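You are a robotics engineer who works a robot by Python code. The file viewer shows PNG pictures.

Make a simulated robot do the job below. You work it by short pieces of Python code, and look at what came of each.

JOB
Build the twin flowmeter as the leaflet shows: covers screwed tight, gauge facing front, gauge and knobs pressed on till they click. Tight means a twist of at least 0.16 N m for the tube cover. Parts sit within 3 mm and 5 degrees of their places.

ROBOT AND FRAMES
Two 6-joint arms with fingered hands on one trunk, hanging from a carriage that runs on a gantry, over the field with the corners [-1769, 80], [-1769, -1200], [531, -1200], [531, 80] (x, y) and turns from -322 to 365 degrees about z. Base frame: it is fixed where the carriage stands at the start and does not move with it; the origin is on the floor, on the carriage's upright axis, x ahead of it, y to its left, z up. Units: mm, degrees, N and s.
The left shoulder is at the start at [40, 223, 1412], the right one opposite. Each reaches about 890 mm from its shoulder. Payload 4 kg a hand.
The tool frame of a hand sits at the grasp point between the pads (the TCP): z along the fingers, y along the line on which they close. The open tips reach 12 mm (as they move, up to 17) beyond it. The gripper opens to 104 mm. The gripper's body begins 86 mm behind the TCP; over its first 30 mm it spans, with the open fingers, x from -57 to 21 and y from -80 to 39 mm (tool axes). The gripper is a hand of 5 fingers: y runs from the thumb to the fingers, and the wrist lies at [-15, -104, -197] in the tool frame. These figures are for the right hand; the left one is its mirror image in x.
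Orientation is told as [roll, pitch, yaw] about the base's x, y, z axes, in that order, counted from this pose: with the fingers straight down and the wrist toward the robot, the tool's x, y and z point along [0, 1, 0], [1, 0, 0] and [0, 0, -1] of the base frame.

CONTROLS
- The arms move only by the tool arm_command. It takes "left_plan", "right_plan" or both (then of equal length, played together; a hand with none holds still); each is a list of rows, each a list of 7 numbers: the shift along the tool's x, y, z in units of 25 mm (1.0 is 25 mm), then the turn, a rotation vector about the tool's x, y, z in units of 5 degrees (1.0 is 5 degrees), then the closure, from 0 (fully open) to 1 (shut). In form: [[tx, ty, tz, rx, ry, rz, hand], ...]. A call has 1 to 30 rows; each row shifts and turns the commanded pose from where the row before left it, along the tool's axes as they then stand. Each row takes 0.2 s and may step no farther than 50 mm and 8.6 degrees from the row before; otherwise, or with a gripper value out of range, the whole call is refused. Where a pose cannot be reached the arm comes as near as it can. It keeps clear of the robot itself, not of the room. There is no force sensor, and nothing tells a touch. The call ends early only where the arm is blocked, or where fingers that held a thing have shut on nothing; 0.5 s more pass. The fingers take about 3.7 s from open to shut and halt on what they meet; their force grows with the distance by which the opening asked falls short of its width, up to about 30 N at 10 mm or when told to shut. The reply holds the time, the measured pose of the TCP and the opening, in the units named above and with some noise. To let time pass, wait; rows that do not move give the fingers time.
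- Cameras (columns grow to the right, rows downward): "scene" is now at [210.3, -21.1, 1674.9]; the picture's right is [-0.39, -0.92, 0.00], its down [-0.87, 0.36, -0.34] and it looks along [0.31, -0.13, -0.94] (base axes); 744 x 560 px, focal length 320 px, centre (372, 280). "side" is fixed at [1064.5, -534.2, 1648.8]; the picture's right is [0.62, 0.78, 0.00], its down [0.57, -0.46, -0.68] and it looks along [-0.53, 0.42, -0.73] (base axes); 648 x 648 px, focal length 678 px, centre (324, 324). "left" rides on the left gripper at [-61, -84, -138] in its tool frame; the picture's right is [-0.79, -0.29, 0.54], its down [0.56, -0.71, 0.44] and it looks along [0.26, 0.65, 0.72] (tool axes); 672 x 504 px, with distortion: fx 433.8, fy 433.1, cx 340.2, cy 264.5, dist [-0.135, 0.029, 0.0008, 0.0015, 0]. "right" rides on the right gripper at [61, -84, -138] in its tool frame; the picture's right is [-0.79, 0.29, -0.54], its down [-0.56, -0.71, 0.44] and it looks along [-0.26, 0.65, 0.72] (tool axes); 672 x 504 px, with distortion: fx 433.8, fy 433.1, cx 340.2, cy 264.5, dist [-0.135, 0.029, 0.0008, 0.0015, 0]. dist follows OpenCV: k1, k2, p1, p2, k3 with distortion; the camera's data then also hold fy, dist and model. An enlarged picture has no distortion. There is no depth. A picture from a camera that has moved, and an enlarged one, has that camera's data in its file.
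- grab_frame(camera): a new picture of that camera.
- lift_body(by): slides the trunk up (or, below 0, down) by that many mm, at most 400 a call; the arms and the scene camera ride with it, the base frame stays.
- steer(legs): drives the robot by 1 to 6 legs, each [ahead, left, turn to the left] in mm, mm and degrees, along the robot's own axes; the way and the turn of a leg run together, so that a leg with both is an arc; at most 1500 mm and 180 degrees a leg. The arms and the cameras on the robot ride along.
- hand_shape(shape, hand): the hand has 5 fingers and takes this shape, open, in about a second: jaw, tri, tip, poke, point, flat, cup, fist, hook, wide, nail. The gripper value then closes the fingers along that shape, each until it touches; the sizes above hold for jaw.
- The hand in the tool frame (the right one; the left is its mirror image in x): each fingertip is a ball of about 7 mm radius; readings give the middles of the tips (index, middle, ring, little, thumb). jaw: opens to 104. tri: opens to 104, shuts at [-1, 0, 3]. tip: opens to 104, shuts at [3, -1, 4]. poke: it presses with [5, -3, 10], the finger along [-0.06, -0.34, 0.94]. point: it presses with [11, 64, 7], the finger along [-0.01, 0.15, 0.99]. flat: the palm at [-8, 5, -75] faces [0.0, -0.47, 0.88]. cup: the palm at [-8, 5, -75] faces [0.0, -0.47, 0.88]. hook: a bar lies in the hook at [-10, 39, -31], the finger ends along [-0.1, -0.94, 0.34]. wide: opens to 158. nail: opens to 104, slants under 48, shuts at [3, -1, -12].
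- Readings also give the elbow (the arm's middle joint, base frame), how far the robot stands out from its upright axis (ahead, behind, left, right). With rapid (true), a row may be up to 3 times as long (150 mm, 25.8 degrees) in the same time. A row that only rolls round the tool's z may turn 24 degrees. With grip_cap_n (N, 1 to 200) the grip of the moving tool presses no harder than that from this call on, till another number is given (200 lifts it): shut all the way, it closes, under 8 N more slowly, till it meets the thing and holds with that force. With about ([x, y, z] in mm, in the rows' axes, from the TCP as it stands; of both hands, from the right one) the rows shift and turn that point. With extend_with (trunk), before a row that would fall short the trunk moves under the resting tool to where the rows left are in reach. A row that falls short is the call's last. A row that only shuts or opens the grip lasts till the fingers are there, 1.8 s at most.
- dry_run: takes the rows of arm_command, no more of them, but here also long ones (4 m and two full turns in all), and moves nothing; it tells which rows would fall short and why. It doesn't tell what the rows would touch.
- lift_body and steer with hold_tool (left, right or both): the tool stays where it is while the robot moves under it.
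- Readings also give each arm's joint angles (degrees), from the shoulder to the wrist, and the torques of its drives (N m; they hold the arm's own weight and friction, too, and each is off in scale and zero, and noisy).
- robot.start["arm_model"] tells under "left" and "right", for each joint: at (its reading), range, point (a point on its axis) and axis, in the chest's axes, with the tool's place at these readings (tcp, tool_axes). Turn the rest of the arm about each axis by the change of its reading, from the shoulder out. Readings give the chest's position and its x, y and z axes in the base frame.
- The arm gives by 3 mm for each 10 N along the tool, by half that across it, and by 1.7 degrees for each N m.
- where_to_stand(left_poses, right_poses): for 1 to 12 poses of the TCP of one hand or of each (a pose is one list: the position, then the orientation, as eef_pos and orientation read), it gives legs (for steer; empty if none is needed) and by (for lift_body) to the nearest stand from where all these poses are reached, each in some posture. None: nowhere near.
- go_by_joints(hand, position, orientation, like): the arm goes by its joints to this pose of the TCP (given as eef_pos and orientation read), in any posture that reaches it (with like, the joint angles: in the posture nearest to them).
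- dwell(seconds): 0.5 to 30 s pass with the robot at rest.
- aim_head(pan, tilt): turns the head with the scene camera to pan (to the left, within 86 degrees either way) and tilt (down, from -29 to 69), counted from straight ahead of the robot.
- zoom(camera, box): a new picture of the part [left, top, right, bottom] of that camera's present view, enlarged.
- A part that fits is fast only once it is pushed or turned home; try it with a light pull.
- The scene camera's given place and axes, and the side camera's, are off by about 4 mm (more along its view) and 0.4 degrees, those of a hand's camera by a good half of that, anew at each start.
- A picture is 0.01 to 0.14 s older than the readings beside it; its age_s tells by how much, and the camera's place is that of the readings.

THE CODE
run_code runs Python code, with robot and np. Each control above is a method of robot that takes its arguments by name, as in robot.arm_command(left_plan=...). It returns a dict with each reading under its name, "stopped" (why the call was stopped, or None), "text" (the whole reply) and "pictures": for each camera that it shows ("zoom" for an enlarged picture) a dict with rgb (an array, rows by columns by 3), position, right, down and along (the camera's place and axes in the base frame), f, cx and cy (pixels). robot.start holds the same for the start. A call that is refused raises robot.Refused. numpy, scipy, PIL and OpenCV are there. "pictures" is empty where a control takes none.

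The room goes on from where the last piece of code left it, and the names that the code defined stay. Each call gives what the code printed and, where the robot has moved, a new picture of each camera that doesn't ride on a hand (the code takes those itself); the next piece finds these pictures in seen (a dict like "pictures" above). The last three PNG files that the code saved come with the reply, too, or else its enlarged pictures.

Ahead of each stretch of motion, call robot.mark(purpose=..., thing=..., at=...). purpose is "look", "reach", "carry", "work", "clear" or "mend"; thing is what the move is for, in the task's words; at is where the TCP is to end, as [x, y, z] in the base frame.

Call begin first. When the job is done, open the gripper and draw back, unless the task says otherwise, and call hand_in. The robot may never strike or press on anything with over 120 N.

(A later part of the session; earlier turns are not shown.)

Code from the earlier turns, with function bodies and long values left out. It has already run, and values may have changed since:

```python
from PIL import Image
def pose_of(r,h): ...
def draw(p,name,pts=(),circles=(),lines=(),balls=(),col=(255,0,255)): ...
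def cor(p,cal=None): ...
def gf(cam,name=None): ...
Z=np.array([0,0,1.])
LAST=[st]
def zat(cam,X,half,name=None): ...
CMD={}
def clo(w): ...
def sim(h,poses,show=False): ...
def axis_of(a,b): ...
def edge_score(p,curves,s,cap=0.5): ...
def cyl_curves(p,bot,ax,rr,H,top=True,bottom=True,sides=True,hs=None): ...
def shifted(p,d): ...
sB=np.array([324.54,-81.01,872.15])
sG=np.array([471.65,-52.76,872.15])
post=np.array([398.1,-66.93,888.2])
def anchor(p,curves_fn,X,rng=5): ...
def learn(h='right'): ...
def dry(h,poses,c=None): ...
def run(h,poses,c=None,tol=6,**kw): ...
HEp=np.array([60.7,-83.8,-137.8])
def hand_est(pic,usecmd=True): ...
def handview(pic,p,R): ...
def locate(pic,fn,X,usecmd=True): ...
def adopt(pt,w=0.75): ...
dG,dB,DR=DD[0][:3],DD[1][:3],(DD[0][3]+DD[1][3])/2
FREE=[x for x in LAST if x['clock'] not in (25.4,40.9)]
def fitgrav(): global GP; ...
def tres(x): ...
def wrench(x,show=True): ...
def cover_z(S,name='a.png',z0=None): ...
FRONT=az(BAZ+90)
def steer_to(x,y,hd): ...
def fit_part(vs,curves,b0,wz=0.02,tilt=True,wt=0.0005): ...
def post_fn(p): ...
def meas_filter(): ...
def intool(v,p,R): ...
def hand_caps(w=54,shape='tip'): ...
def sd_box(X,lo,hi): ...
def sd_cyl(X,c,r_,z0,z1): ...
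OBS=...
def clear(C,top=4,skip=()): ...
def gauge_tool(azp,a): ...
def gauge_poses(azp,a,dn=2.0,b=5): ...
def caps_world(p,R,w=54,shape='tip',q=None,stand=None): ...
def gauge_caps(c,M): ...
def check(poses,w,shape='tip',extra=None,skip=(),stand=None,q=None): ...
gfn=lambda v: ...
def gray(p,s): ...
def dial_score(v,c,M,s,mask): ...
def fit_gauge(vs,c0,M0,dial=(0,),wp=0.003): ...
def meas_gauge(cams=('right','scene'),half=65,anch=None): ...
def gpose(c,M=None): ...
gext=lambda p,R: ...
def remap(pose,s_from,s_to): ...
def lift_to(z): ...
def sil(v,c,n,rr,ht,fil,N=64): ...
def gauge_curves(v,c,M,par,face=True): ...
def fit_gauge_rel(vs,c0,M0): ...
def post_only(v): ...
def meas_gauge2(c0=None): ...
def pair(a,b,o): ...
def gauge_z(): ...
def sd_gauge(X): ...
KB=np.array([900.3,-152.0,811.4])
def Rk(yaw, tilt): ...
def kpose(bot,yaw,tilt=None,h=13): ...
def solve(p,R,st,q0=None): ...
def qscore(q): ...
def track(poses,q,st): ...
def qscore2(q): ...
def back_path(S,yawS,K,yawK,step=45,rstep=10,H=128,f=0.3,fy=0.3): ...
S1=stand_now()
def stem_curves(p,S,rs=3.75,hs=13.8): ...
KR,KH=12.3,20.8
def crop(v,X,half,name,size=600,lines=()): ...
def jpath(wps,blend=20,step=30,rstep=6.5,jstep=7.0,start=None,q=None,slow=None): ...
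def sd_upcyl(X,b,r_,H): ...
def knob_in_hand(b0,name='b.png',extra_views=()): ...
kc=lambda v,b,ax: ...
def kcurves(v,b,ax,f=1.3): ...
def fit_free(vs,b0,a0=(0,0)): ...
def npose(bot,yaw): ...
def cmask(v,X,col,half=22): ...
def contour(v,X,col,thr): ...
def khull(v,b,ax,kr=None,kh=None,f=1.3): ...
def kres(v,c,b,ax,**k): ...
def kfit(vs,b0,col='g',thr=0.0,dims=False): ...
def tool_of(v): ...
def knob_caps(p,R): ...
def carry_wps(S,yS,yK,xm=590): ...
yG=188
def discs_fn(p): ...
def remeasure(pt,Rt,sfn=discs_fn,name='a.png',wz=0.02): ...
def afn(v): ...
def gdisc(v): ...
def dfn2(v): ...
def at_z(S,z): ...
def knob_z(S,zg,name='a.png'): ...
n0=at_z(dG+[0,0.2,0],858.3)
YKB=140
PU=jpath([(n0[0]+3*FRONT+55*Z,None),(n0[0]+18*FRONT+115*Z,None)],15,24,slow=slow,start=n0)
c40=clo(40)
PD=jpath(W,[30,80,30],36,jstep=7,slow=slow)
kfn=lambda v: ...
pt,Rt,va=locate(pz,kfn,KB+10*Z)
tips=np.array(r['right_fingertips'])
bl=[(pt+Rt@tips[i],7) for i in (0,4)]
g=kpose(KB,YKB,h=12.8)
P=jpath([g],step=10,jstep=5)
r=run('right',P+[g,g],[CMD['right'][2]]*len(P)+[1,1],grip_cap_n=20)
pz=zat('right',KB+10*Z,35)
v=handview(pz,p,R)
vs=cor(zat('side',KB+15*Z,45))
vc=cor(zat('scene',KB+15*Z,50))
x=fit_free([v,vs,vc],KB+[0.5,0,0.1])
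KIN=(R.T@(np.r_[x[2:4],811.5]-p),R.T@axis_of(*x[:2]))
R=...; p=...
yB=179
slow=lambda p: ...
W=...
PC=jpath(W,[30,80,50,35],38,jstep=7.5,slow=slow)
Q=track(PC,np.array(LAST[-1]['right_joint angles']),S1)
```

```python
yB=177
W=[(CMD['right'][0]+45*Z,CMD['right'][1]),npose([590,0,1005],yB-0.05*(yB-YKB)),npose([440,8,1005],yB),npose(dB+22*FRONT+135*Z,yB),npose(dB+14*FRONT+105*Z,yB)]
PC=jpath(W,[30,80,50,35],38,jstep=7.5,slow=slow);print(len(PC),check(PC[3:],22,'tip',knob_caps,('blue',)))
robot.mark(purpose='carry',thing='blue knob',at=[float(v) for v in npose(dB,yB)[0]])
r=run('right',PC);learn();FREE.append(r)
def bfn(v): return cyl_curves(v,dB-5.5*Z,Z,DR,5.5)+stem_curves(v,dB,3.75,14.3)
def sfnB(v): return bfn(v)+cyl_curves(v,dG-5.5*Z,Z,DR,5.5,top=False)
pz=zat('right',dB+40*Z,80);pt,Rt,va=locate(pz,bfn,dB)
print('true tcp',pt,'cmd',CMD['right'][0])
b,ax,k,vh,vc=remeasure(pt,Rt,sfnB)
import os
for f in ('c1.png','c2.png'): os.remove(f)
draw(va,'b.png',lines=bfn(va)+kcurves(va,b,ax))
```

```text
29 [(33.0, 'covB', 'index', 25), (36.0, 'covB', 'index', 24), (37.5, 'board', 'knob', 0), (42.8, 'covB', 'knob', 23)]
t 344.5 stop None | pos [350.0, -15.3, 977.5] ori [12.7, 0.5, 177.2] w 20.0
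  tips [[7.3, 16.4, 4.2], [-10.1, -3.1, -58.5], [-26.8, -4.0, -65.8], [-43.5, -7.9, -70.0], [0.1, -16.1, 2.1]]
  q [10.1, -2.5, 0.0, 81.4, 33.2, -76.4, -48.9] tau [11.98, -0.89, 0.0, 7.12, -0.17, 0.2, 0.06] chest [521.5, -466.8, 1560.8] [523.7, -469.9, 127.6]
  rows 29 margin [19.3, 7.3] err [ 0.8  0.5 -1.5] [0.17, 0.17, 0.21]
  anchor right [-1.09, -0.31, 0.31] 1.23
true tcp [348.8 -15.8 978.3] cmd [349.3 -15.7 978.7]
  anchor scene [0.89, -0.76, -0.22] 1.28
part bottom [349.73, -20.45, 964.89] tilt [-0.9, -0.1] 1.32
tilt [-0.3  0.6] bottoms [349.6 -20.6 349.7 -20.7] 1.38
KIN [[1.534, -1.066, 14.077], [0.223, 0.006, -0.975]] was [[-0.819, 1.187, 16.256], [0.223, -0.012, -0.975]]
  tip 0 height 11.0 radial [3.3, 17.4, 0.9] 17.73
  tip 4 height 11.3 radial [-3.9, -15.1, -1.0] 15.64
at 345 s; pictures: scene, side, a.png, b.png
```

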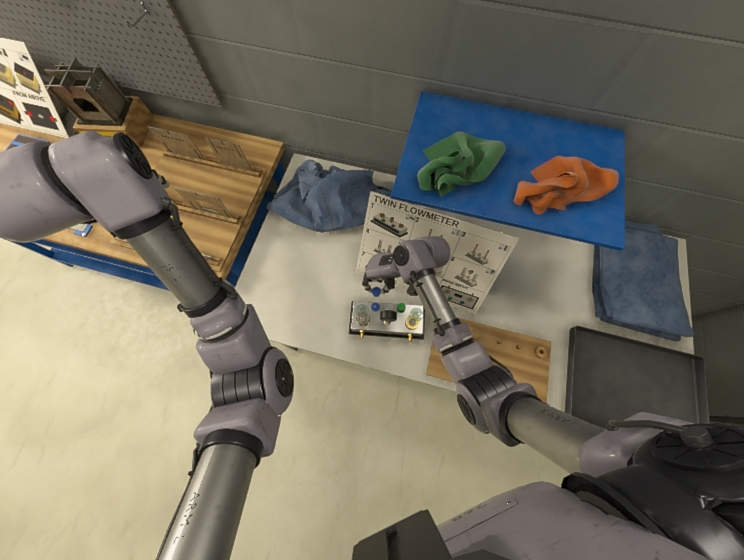

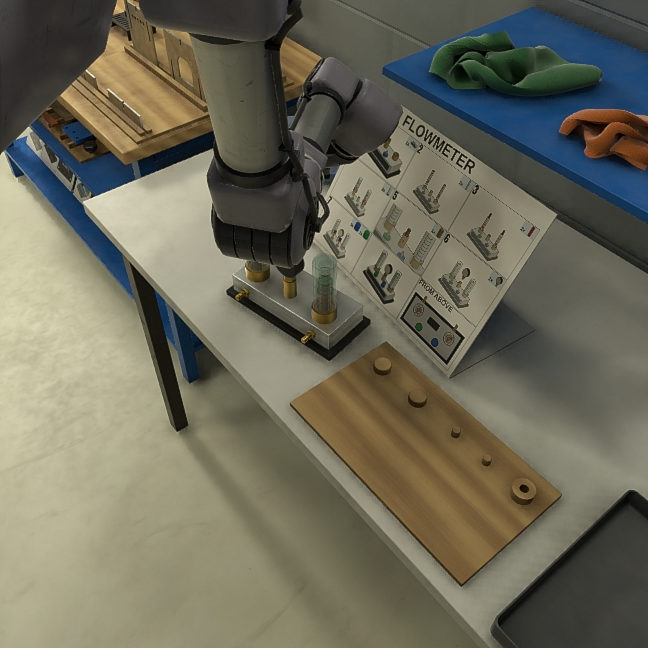

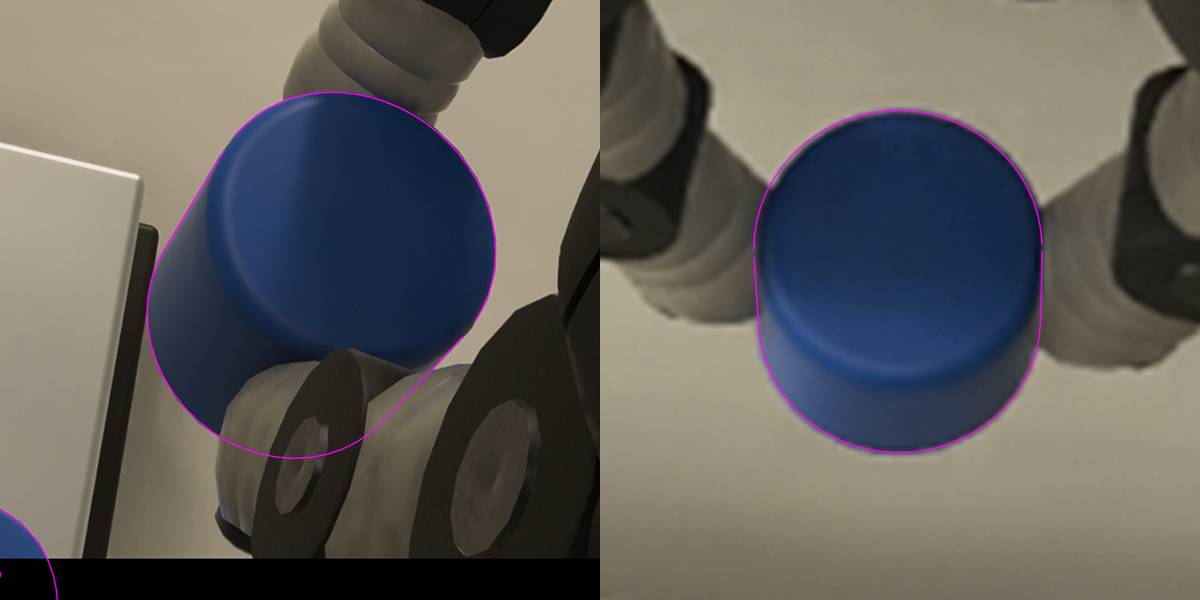

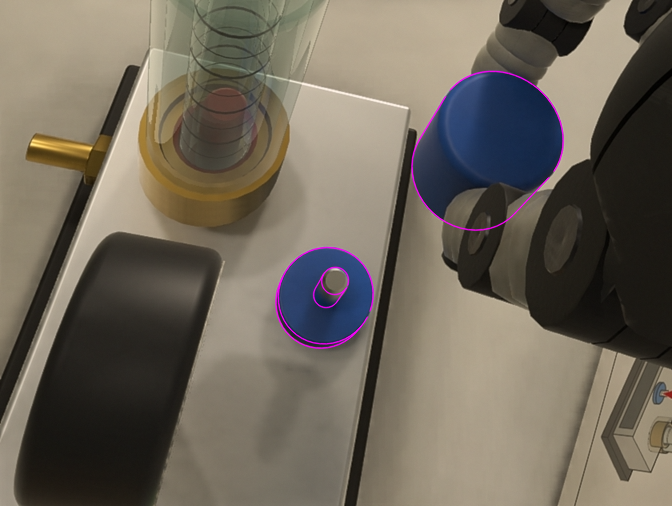

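```python
dray=(k[0]-HEp)/np.linalg.norm(k[0]-HEp)
KIN=(k[0]+0.4*dray,Rt.T@axis_of(-0.5,0.2));adopt(pt)
PC=jpath([npose(dB+2*FRONT+50*Z,yB),npose(dB+20*Z,yB)],15,20,jstep=5,slow=slow);print(len(PC),sim('right',PC),check(PC,22,'tip',knob_caps,('blue','stems')))
r=run('right',PC);learn();FREE.append(r)
def bdisc(v): return cyl_curves(v,dB-5.5*Z,Z,DR,5.5)
pz=zat('right',dB+15*Z,45);pt,Rt,va=locate(pz,bdisc,dB)
print('true tcp',pt,'cmd',CMD['right'][0])
vv=zat('scene',(dG+dB)/2+10*Z,60,'b.png')
def sfn2(v): return bdisc(v)+cyl_curves(v,dG-5.5*Z,Z,DR,5.5,top=False)
vc=anchor(cor(vv),sfn2,(dG+dB)/2,2)
b0=pt+Rt@KIN[0];print('from hand',np.round(b0,2).tolist(),'target',dB)
b,ax=fit_part([va,vc],kcurves,b0,wz=0.02,wt=0.005)
x=fit_free([va,vc],b0)
crop(va,b,30,'c1.png',lines=kcurves(va,b,ax)+bdisc(va));crop(vc,b,30,'c2.png',lines=kcurves(vc,b,ax)+bdisc(vc));pair('c1.png','c2.png','a.png')
for f in ('c1.png','c2.png'): os.remove(f)
fitgrav();wrench(r)
```

```text
9 (np.float64(20.2), np.float64(2.9)) [(19.0, 'covB', 'index', 8), (19.2, 'covB', 'index', 7), (19.5, 'covB', 'index', 6), (20.1, 'covB', 'index', 5)]
t 346.6 stop None | pos [352.9, -27.5, 892.2] ori [12.5, -0.1, 176.9] w 19.8
  tips [[7.3, 16.4, 4.2], [-10.1, -3.1, -58.5], [-26.8, -4.0, -65.8], [-43.5, -7.9, -70.0], [-0.6, -15.8, 1.9]]
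  q [13.2, -2.2, 0.0, 61.1, 37.7, -61.8, -59.5] tau [12.6, -0.42, -0.07, 6.51, -0.04, 0.23, 0.0] chest [521.6, -466.8, 1560.8] [523.7, -469.9, 127.6]
  rows 9 margin [20.2, 2.9] err [2.8 0.3 0.5] [0.06, 0.14, -0.1]
  anchor right [-0.22, -0.29, 0.06] 0.91
true tcp [352.  -28.1 891.9] cmd [350.5 -27.7 891.8]
  anchor scene [0.76, -0.93, -0.27] 1.19
from hand [352.64, -32.62, 878.17] target [350.7 -32.3 857.9]
part bottom [352.14, -31.91, 877.7] tilt [0.2, -0.5] 1.24
tilt [ 0.4 -0.6] bottoms [352.4 -32.  352.1 -32.1] 1.25
  force [-0.1  0.2 -0.6] moment [0.01, 0.07, 0.02] sd Fz,Mz 1.1 0.1 tau res [-0.24, 0.2, 0.01, 0.04, 0.07, -0.05]
at 347 s; pictures: scene, side, b.png, a.png
```

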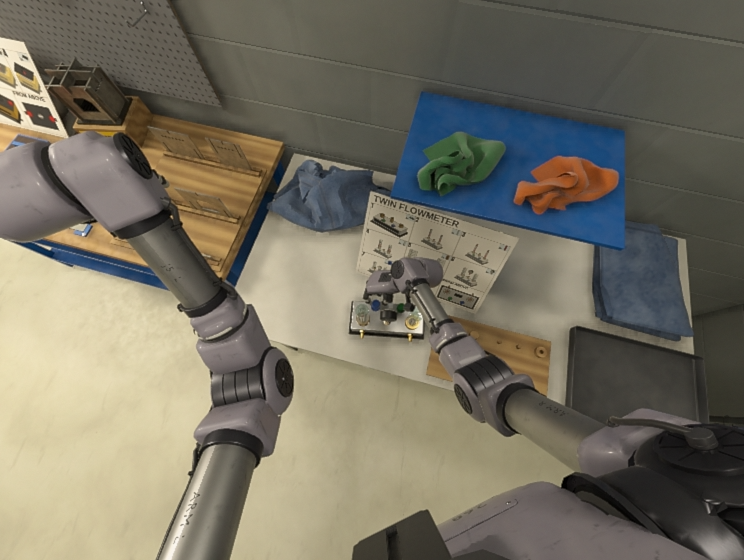

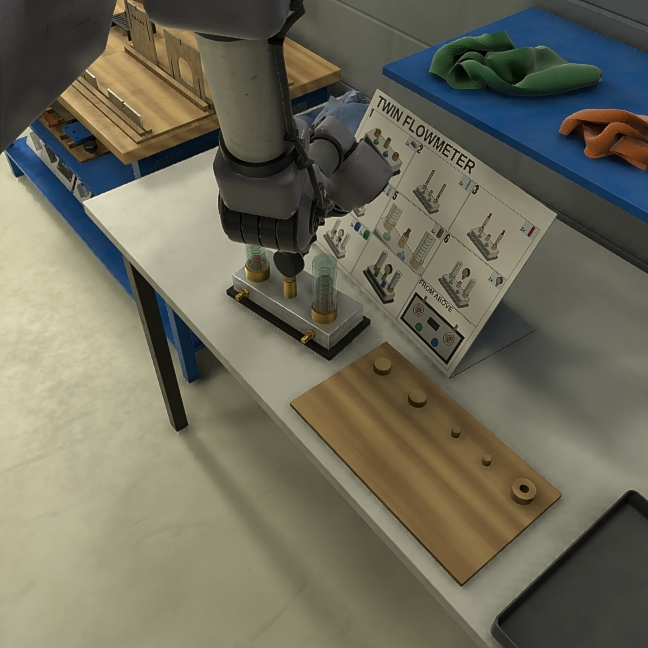

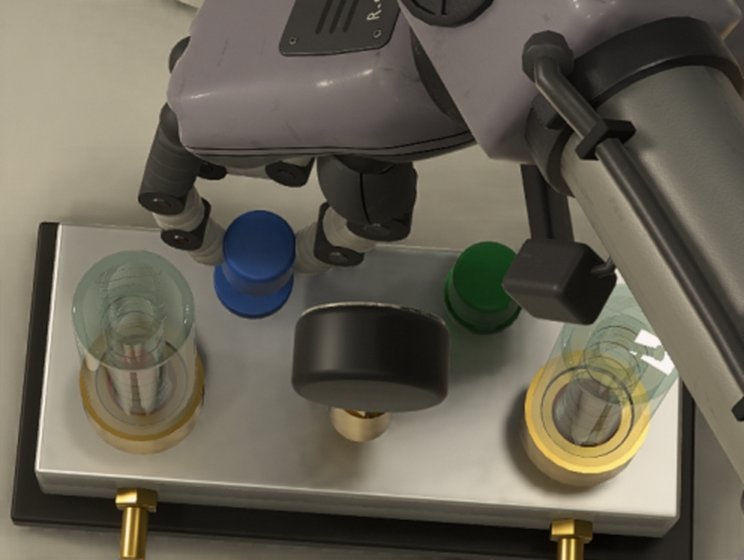

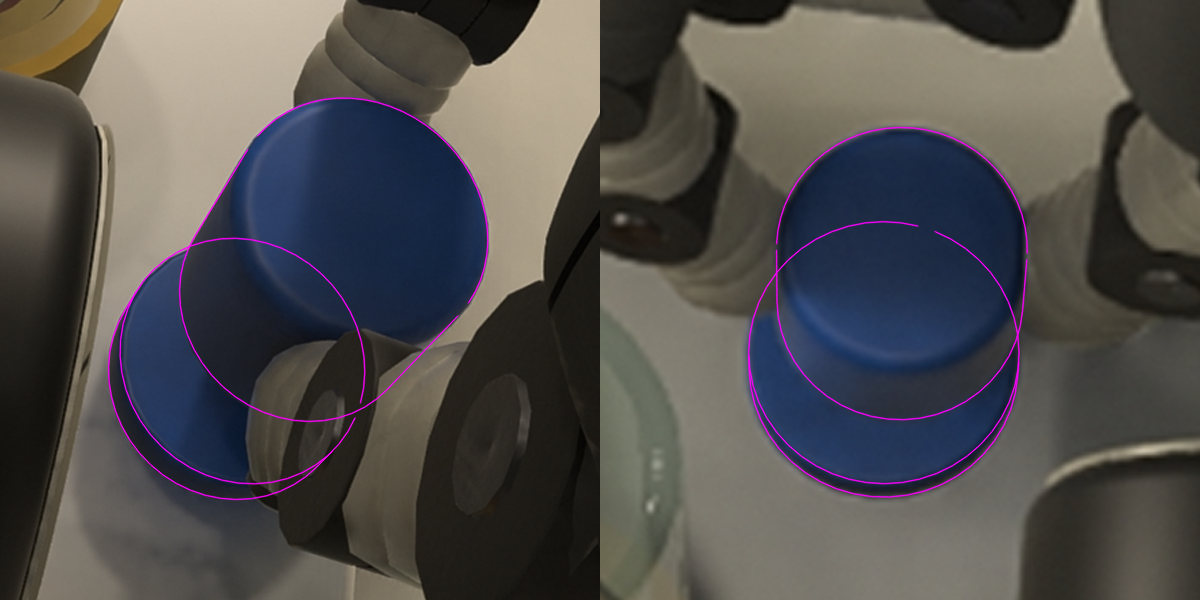

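```python
KB0=np.array([352.25,-32.05,877.8]);KC0=CMD['right'][0].copy();KR0=CMD['right'][1].copy()
r=run('right',[at_z(dB,z) for z in (876,874,872,870,868,866)])
w=wrench(r)
if w[2]>-4:
    robot.mark(purpose='work',thing='blue knob',at=[float(v) for v in at_z(dB,858)[0]])
    r=run('right',[at_z(dB,z) for z in (863.5,861,858.5,856,853.7,851.6,851.6)],tol=12)
    w=wrench(r)
b,vh,vc=knob_z(dB,861)
```

```text
t 348.1 stop None | pos [350.8, -27.5, 880.7] ori [12.5, -0.1, 176.8] w 20.1
  tips [[7.3, 16.4, 4.2], [-10.1, -3.1, -58.5], [-26.8, -4.0, -65.8], [-43.5, -7.9, -70.0], [1.2, -15.3, 2.4]]
  q [14.7, -2.2, 0.0, 56.7, 38.6, -59.5, -61.5] tau [13.49, -0.82, 0.0, 6.05, 0.12, 0.13, 0.01] chest [521.5, -466.7, 1560.8] [523.7, -469.9, 127.6]
  rows 6 margin [20.4, 1.4] err [1.8 0.4 0.7] [0.06, 0.13, -0.18]
  force [-0.7  0.  -0.6] moment [-0.06, 0.06, 0.08] sd Fz,Mz 1.1 0.1 tau res [0.36, -0.18, -0.28, 0.2, -0.01, -0.04]
t 349.7 stop None | pos [350.1, -26.2, 870.5] ori [12.6, 0.0, 177.0] w 21.2
  tips [[7.1, 15.7, 2.0], [-10.1, -3.1, -58.5], [-26.8, -4.0, -65.8], [-43.5, -7.9, -70.0], [1.3, -17.7, 2.3]]
  q [16.7, -2.1, 0.0, 51.8, 39.9, -57.5, -63.7] tau [10.76, 0.02, 0.04, 4.3, -0.52, 1.09, -0.25] chest [521.7, -466.7, 1560.9] [523.7, -469.9, 127.6]
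  rows 7 margin [20.6, 1.7] err [1.1 1.7 4.9] [-0.05, 0.04, 0.02]
  force [ -3.    2.5 -12.4] moment [0.06, 0.11, -0.01] sd Fz,Mz 1.1 0.1 tau res [-2.78, 0.64, -1.83, -0.46, 0.98, -0.3]
  anchor right [-1.18, 0.19, 0.64] 1.02
  anchor scene [0.75, -0.82, -0.24] 0.86
  knob bottom z right 858.9 0.98
  knob bottom z scene 858.4 1.04
part bottom [350.67, -32.49, 858.61] tilt [-0.3, 0.9] 1.04
  in tool [ 2.7 -1.6 13.3]
at 350 s; pictures: scene, side, c3.png, c4.png
```

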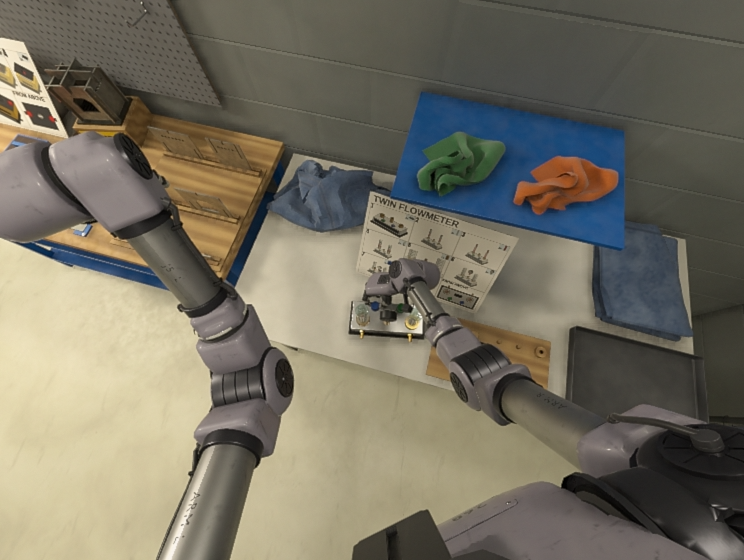

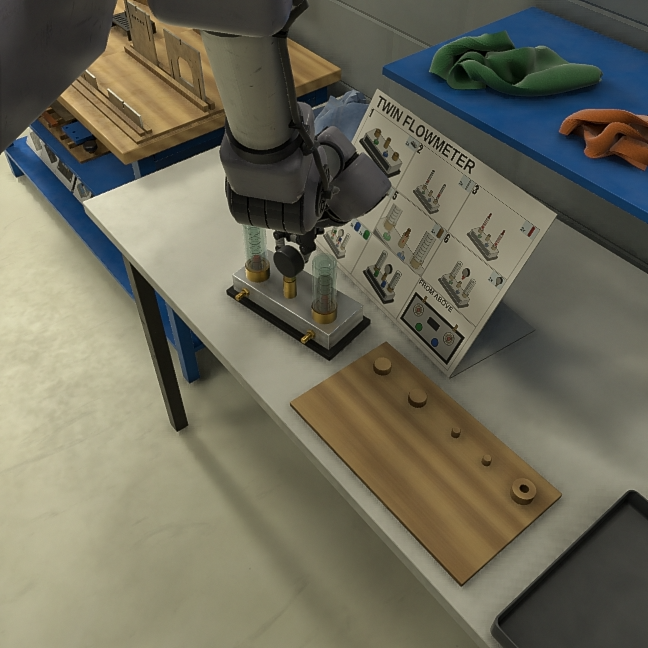

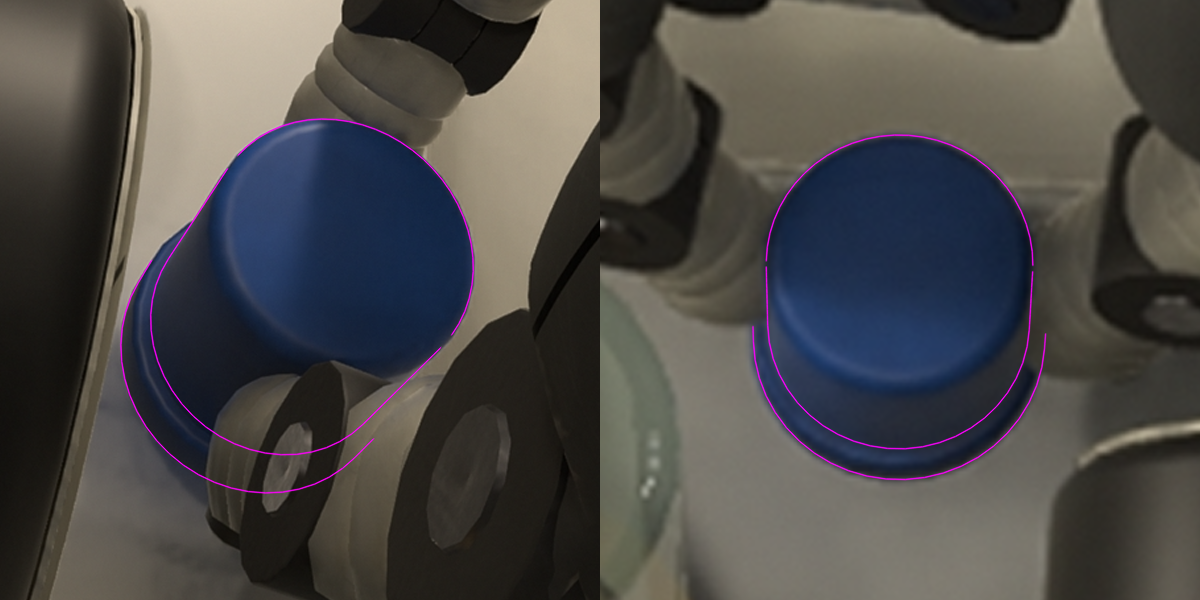

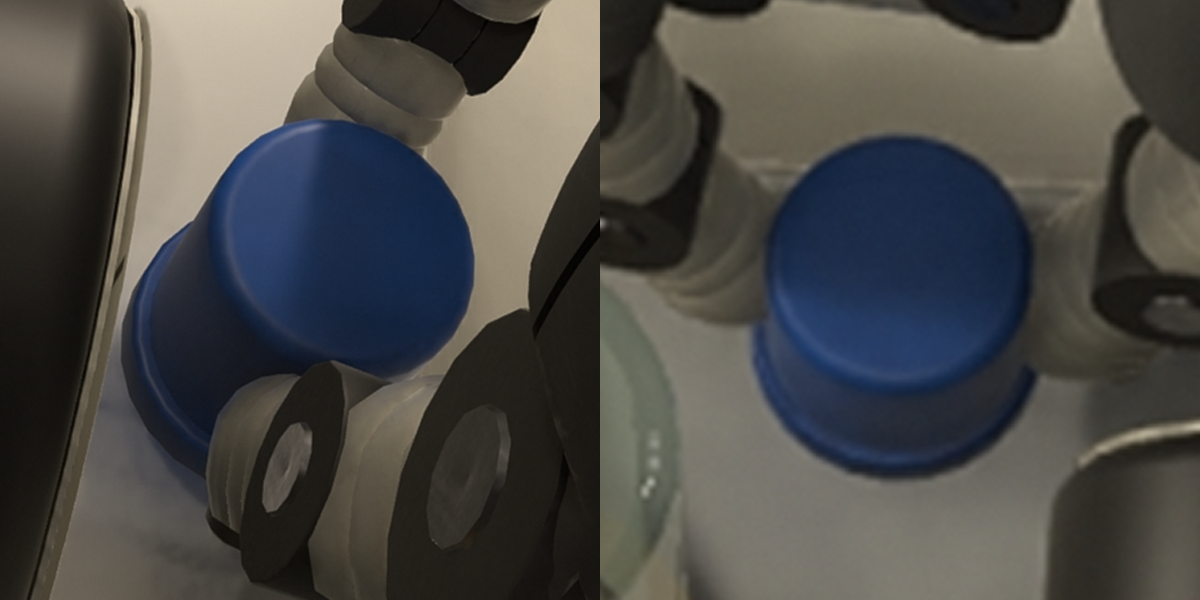

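```python
r=run('right',[at_z(dB,z) for z in (854.5,857,858.8,859.8)],tol=12)
w=wrench(r);b,vh,vc=knob_z(dB,861)
```

```text
t 350.8 stop None | pos [349.9, -27.2, 872.3] ori [12.5, 0.1, 176.9] w 21.1
  tips [[7.1, 15.7, 2.0], [-10.1, -3.1, -58.5], [-26.8, -4.0, -65.8], [-43.5, -7.9, -70.0], [-0.8, -17.0, 2.4]]
  q [15.9, -2.2, 0.0, 53.5, 39.2, -58.0, -62.8] tau [14.64, -1.86, -0.05, 6.97, 0.29, -0.16, 0.1] chest [521.5, -466.9, 1560.6] [523.7, -469.9, 127.6]
  rows 4 margin [20.6, 1.1] err [ 0.9  0.7 -1.5] [0.05, -0.07, -0.08]
  force [-0.5 -1.   3.7] moment [-0.01, -0.04, 0.09] sd Fz,Mz 1.1 0.1 tau res [1.28, -1.21, 0.78, 0.36, -0.28, 0.05]
  anchor right [2.46, 1.37, -1.02] 0.89
  anchor scene [0.74, -0.82, -0.24] 0.87
  knob bottom z right 868.1 0.3
  knob bottom z scene 858.7 1.07
part bottom [351.33, -34.89, 867.69] tilt [-0.6, 0.0] 0.68
  in tool [7.5 1.3 4.9]
at 351 s; pictures: scene, side, c3.png, c4.png
```

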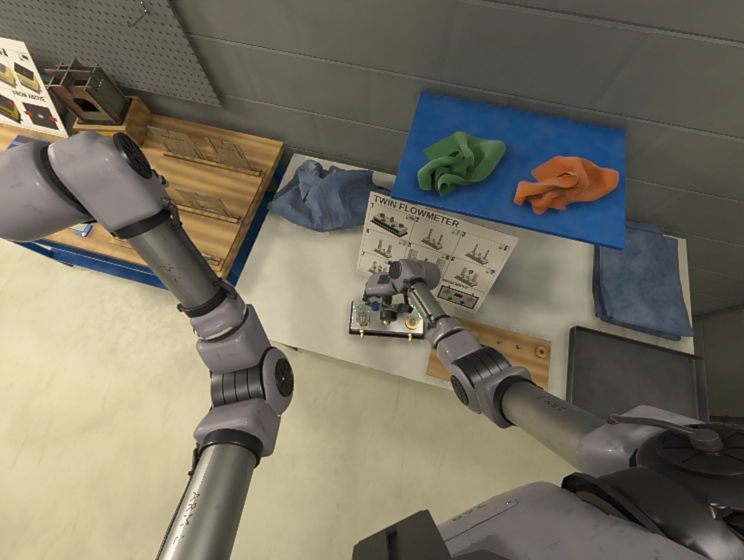

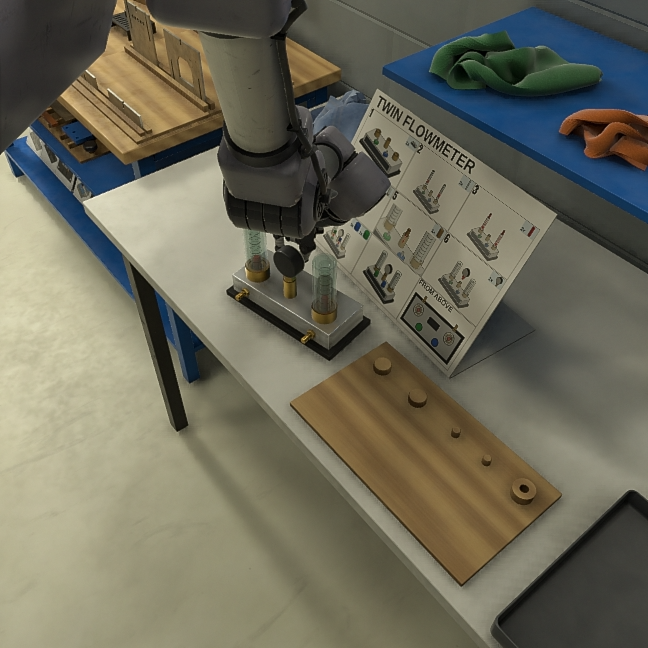

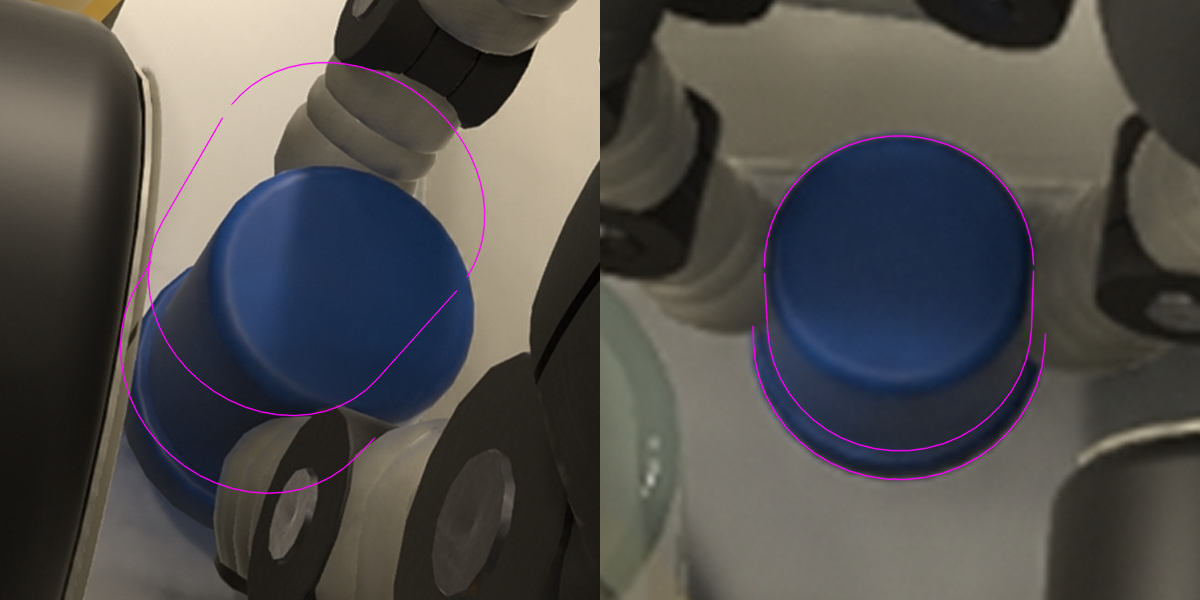

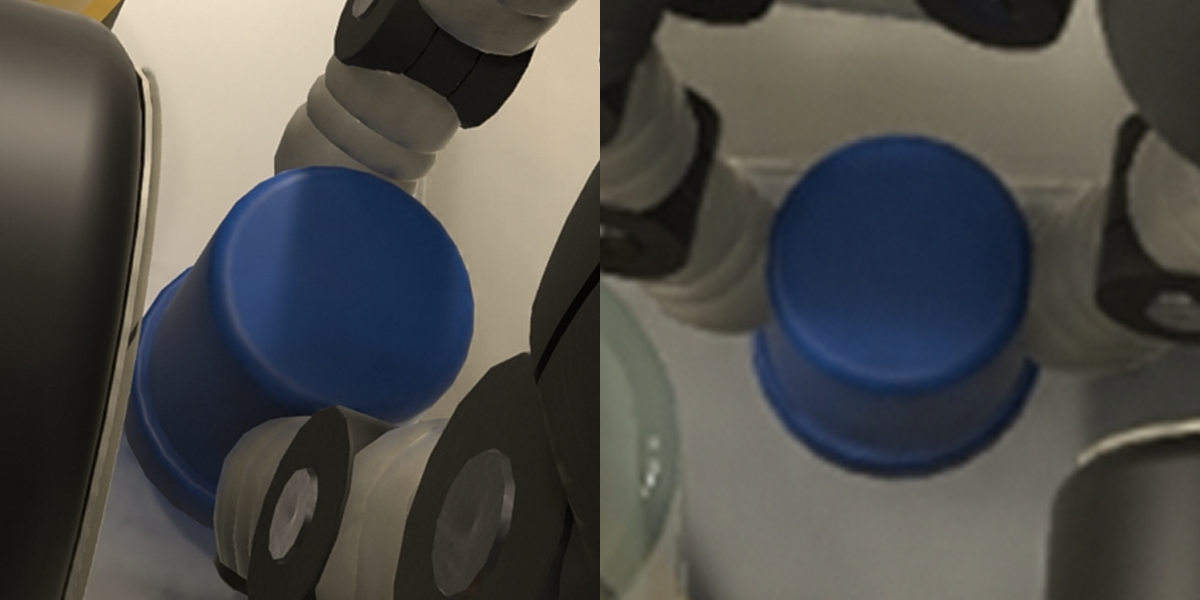

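```python
dfn=lambda v:cyl_curves(v,dB-5.5*Z,Z,DR,5.5,top=False)
vh2=anchor(shifted(vh,np.array([-3.5,-1.3,1.6])),dfn,dB,0.7)
zs=np.arange(855,866,0.1);sc=[edge_score(vh2,kcurves(vh2,np.r_[dB[:2],z],Z),1.2) for z in zs];print(zs[np.argmax(sc)],max(sc))
crop(vh2,dB+8*Z,28,'a.png',lines=kcurves(vh2,np.r_[dB[:2],zs[np.argmax(sc)]],Z)+dfn(vh2))
OBS['blue']=lambda X:sd_upcyl(X,dB,KR,21.7)
n0=at_z(dB,858.2)
slow=lambda p: np.interp(np.linalg.norm(p-dB),[20,60,200,300],[12,20,28,36])
W=[(n0[0]+3*FRONT+55*Z,None),(n0[0]+20*FRONT+150*Z,None),(np.array([470,-15,1075.]),None)]
PU=jpath(W,[15,45],36,jstep=6,slow=slow,start=n0);Q=track(PU,np.array(LAST[-1]['right_joint angles']),S1)
for (p_,R_),q_ in zip(PU,Q): print(p_,q_,clear(caps_world(p_,R_,42 if p_[2]<1000 else 104,'tip',q_,S1),2,('stems',)))
```

```text
anchor right [0.33, 0.58, -0.07] 0.7
855.2 0.49123733007228326
[348.9 -27.6 878. ] [ 15.6  -2.3   0.   54.7  38.9 -58.7 -62.3] [(7.9, 'blue', 'thumb'), (15.7, 'block', 'thumb')]
[348.8 -26.9 891. ] [ 14.1  -2.4   0.   59.4  37.6 -61.2 -60. ] [(10.1, 'blue', 'thumb'), (19.6, 'gauge', 'thumb')]
[348.6 -26.1 906.7] [ 12.6  -2.6   0.   64.5  36.3 -64.  -57.6] [(20.4, 'gauge', 'thumb'), (21.2, 'blue', 'thumb')]
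[348.4 -24.7 925.4] [ 11.3  -2.7   0.   69.7  35.1 -67.3 -55. ] [(21.8, 'gauge', 'thumb'), (22.9, 'covB', 'index')]
[347.8 -21.8 945.4] [ 10.5  -2.7   0.   74.5  34.2 -70.5 -52.6] [(25.9, 'covB', 'index'), (26.3, 'gauge', 'thumb')]
[347.1 -18.1 966.4] [ 10.1  -2.7   0.   78.8  33.5 -73.8 -50.3] [(29.6, 'covB', 'index'), (33.0, 'gauge', 'thumb')]
[347.  -14.3 988.6] [  9.9  -2.6   0.   83.1  33.1 -77.2 -48.1] [(36.9, 'covB', 'index'), (47.7, 'gauge', 'thumb')]
[ 353.4  -11.2 1011.1] [  9.2  -1.8   0.   88.1  33.5 -80.9 -45.7] [(56.4, 'covG', 'thumb'), (56.6, 'covB', 'index')]
[ 369.4  -10.  1029.9] [  7.6   0.2   0.   93.6  35.2 -84.  -43.6] [(62.2, 'covG', 'thumb'), (67.2, 'covB', 'index')]
[ 392.2  -10.8 1042.1] [  5.1   3.3   0.   98.7  38.  -85.9 -41.7] [(66.8, 'covG', 'thumb'), (76.1, 'covB', 'index')]
[ 416.9  -12.1 1052.5] [  2.3   7.1   0.  103.4  41.6 -86.8 -39.6] [(75.3, 'covG', 'thumb'), (88.4, 'covB', 'index')]
[ 442.7  -13.5 1063.5] [ -0.7  11.9   0.  108.   45.9 -86.7 -37.3] [(88.5, 'covG', 'thumb'), (102.6, 'cloth', 'wrist')]
[ 461.3  -14.5 1071.3] [ -2.9  15.8   0.  111.   49.4 -85.9 -35.4] [(100.5, 'covG', 'thumb'), (105.1, 'cloth', 'wrist')]
[ 470.  -15. 1075.] [ -4.   17.8   0.  112.3  51.  -85.3 -34.6] [(106.5, 'cloth', 'wrist'), (106.7, 'covG', 'thumb')]
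at 351 s; pictures: a.png
```

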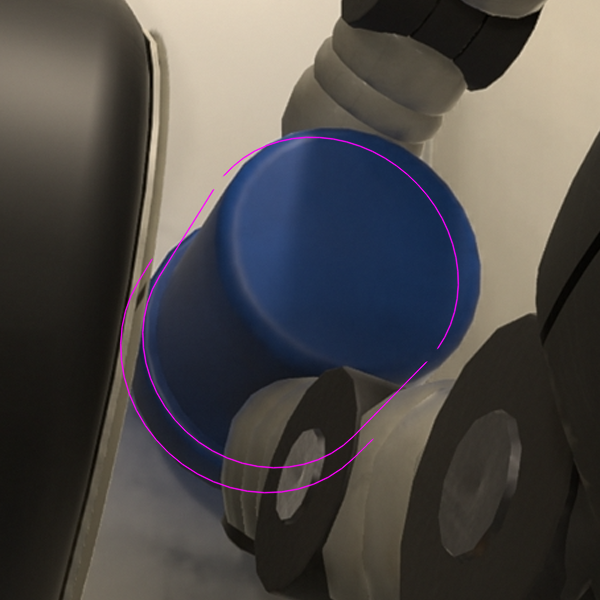

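```python
W=[(n0[0]+3*FRONT+55*Z,None),(n0[0]+20*FRONT+160*Z,None),(np.array([540,-20,1085.]),None)]
PU=jpath(W,[15,45],34,jstep=6,slow=slow,start=n0);print(len(PU),sim('right',PU),check(PU[2:],42,skip=('stems',)),check([p for p in PU if p[0][2]>1005],104))
robot.mark(purpose='clear',thing='blue knob',at=[float(v) for v in PU[-1][0]])
r=run('right',[n0,n0]+PU,[1.0,c40]+[c40 if p[2]<1005 else 0.0 for p,_ in PU]);learn()
vc=cor(zat('scene',post+10*Z,90,'a.png'));vs=cor(zat('side',post+10*Z,130,'b.png'));pic=gf('right','c.png')
```

```text
17 (np.float64(20.1), np.float64(5.9)) [(20.5, 'gauge', 'thumb', 0), (21.9, 'gauge', 'thumb', 1), (25.8, 'covB', 'index', 2), (29.3, 'covB', 'index', 3)] [(59.7, 'covB', 'index', 0), (66.8, 'covG', 'thumb', 1), (69.4, 'covG', 'thumb', 2), (74.7, 'covG', 'thumb', 3)]
t 356.0 stop None | pos [540.6, -20.3, 1086.3] ori [12.5, 0.0, 176.9] w 100.2
  tips [[11.5, 55.5, 4.0], [-11.0, -4.1, -48.7], [-25.8, -6.8, -55.1], [-42.2, -8.4, -62.3], [-0.6, -58.7, 2.0]]
  q [-14.8, 36.0, 0.0, 118.6, 64.6, -73.1, -30.9] tau [5.69, 8.73, -0.16, 6.28, -0.19, 0.49, -0.02] chest [521.5, -466.8, 1560.8] [523.7, -469.9, 127.6]
  rows 19 margin [20.1, 5.9] err [ 0.6 -0.3  1.3] [0.05, 0.03, -0.08]
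at 356 s; pictures: scene, side, a.png, b.png, c.png
```

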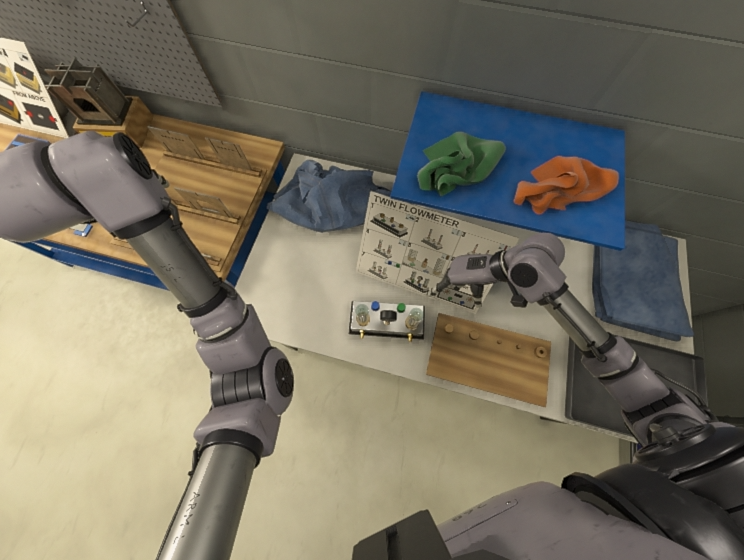

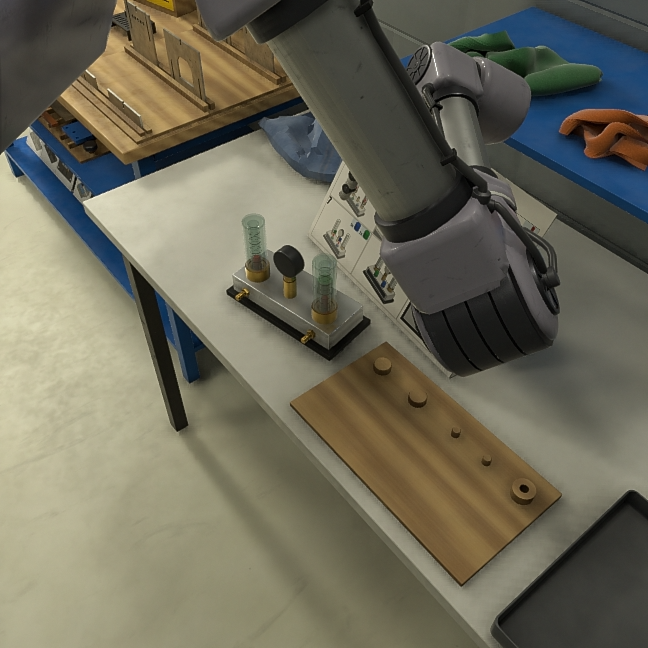

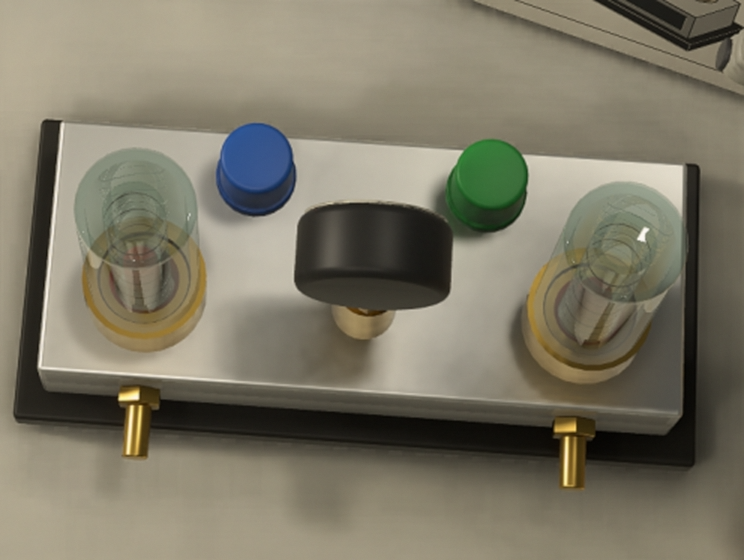

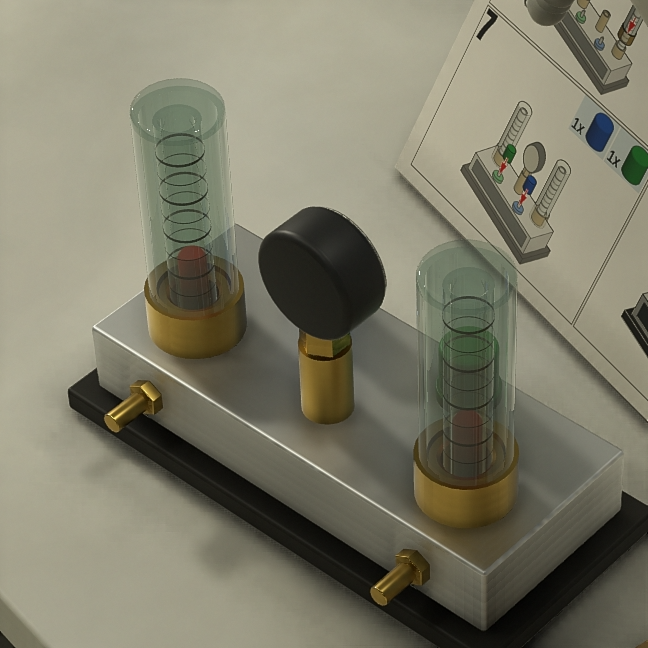

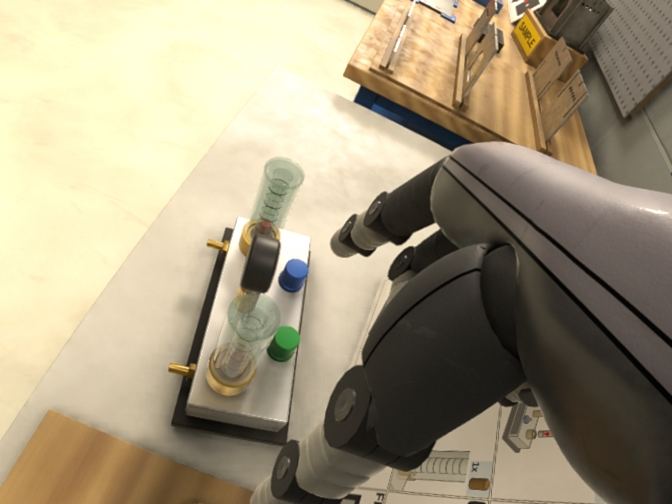

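```python
print('gauge',gauge_z());print('covers',cover_z(sB),cover_z(sG))
pz=zat('right',(dG+dB)/2+10*Z,65);p,R=hand_est(pz);vh=handview(pz,p,R)
L=[]
for S in (dG,dB):
    dfn=lambda v:cyl_curves(v,S-5.5*Z,Z,DR,5.5,top=False)
    w=anchor(vh,dfn,S,2.5);zs=np.arange(855,866,0.1);sc=[edge_score(w,kcurves(w,np.r_[S[:2],z],Z),1.2) for z in zs];z=zs[np.argmax(sc)];print('knob bottom',round(z,1),'disc top',S[2],round(max(sc),2))
    L+=kcurves(w,np.r_[S[:2],z],Z)+dfn(w)
Image.fromarray(np.asarray(pz['rgb']).astype(np.uint8)).save('a.png')
now=gf('side');Image.fromarray(np.hstack([np.asarray(robot.start['pictures']['side']['rgb']),np.asarray(now['rgb'])]).astype(np.uint8)).save('b.png')
```

```text
anchor side [-0.01, -0.05, -0.02] 1.09
  gauge z 925.45
gauge 925.449999999995
  anchor side [-0.19, -0.07, 0.12] 0.55
  cover z 852.7
  anchor side [-0.13, -0.07, 0.07] 0.66
  cover z 852.5
covers 852.6999999999957 852.4999999999959
  anchor right [1.83, -2.89, -1.22] 0.79
knob bottom 856.4 disc top 857.7145842804475 0.31
  anchor right [-0.71, 0.16, 0.53] 1.81
knob bottom 859.0 disc top 857.9175705136447 1.2
at 356 s; pictures: a.png, b.png
```

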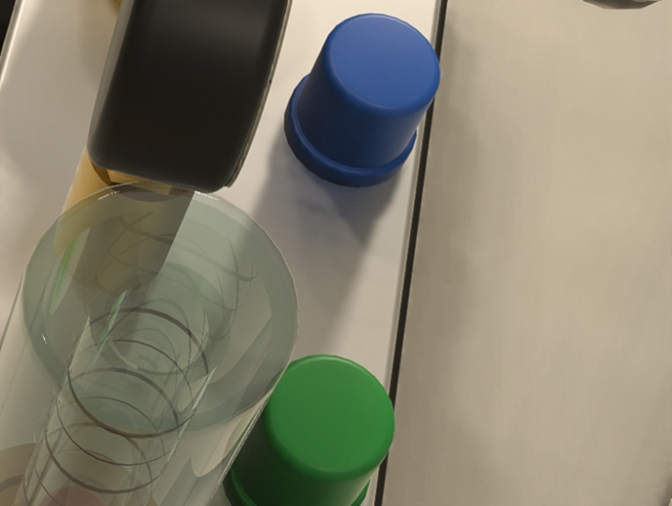

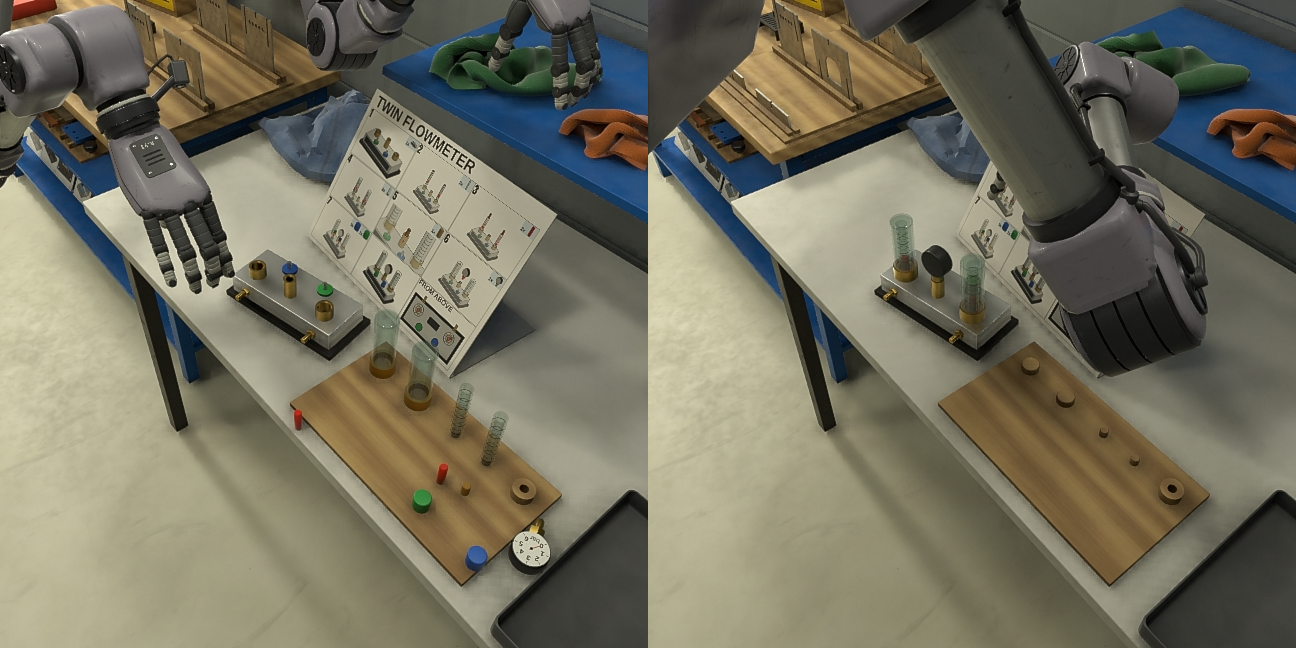

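Request:
hand_in()

```text
Handed in.
```

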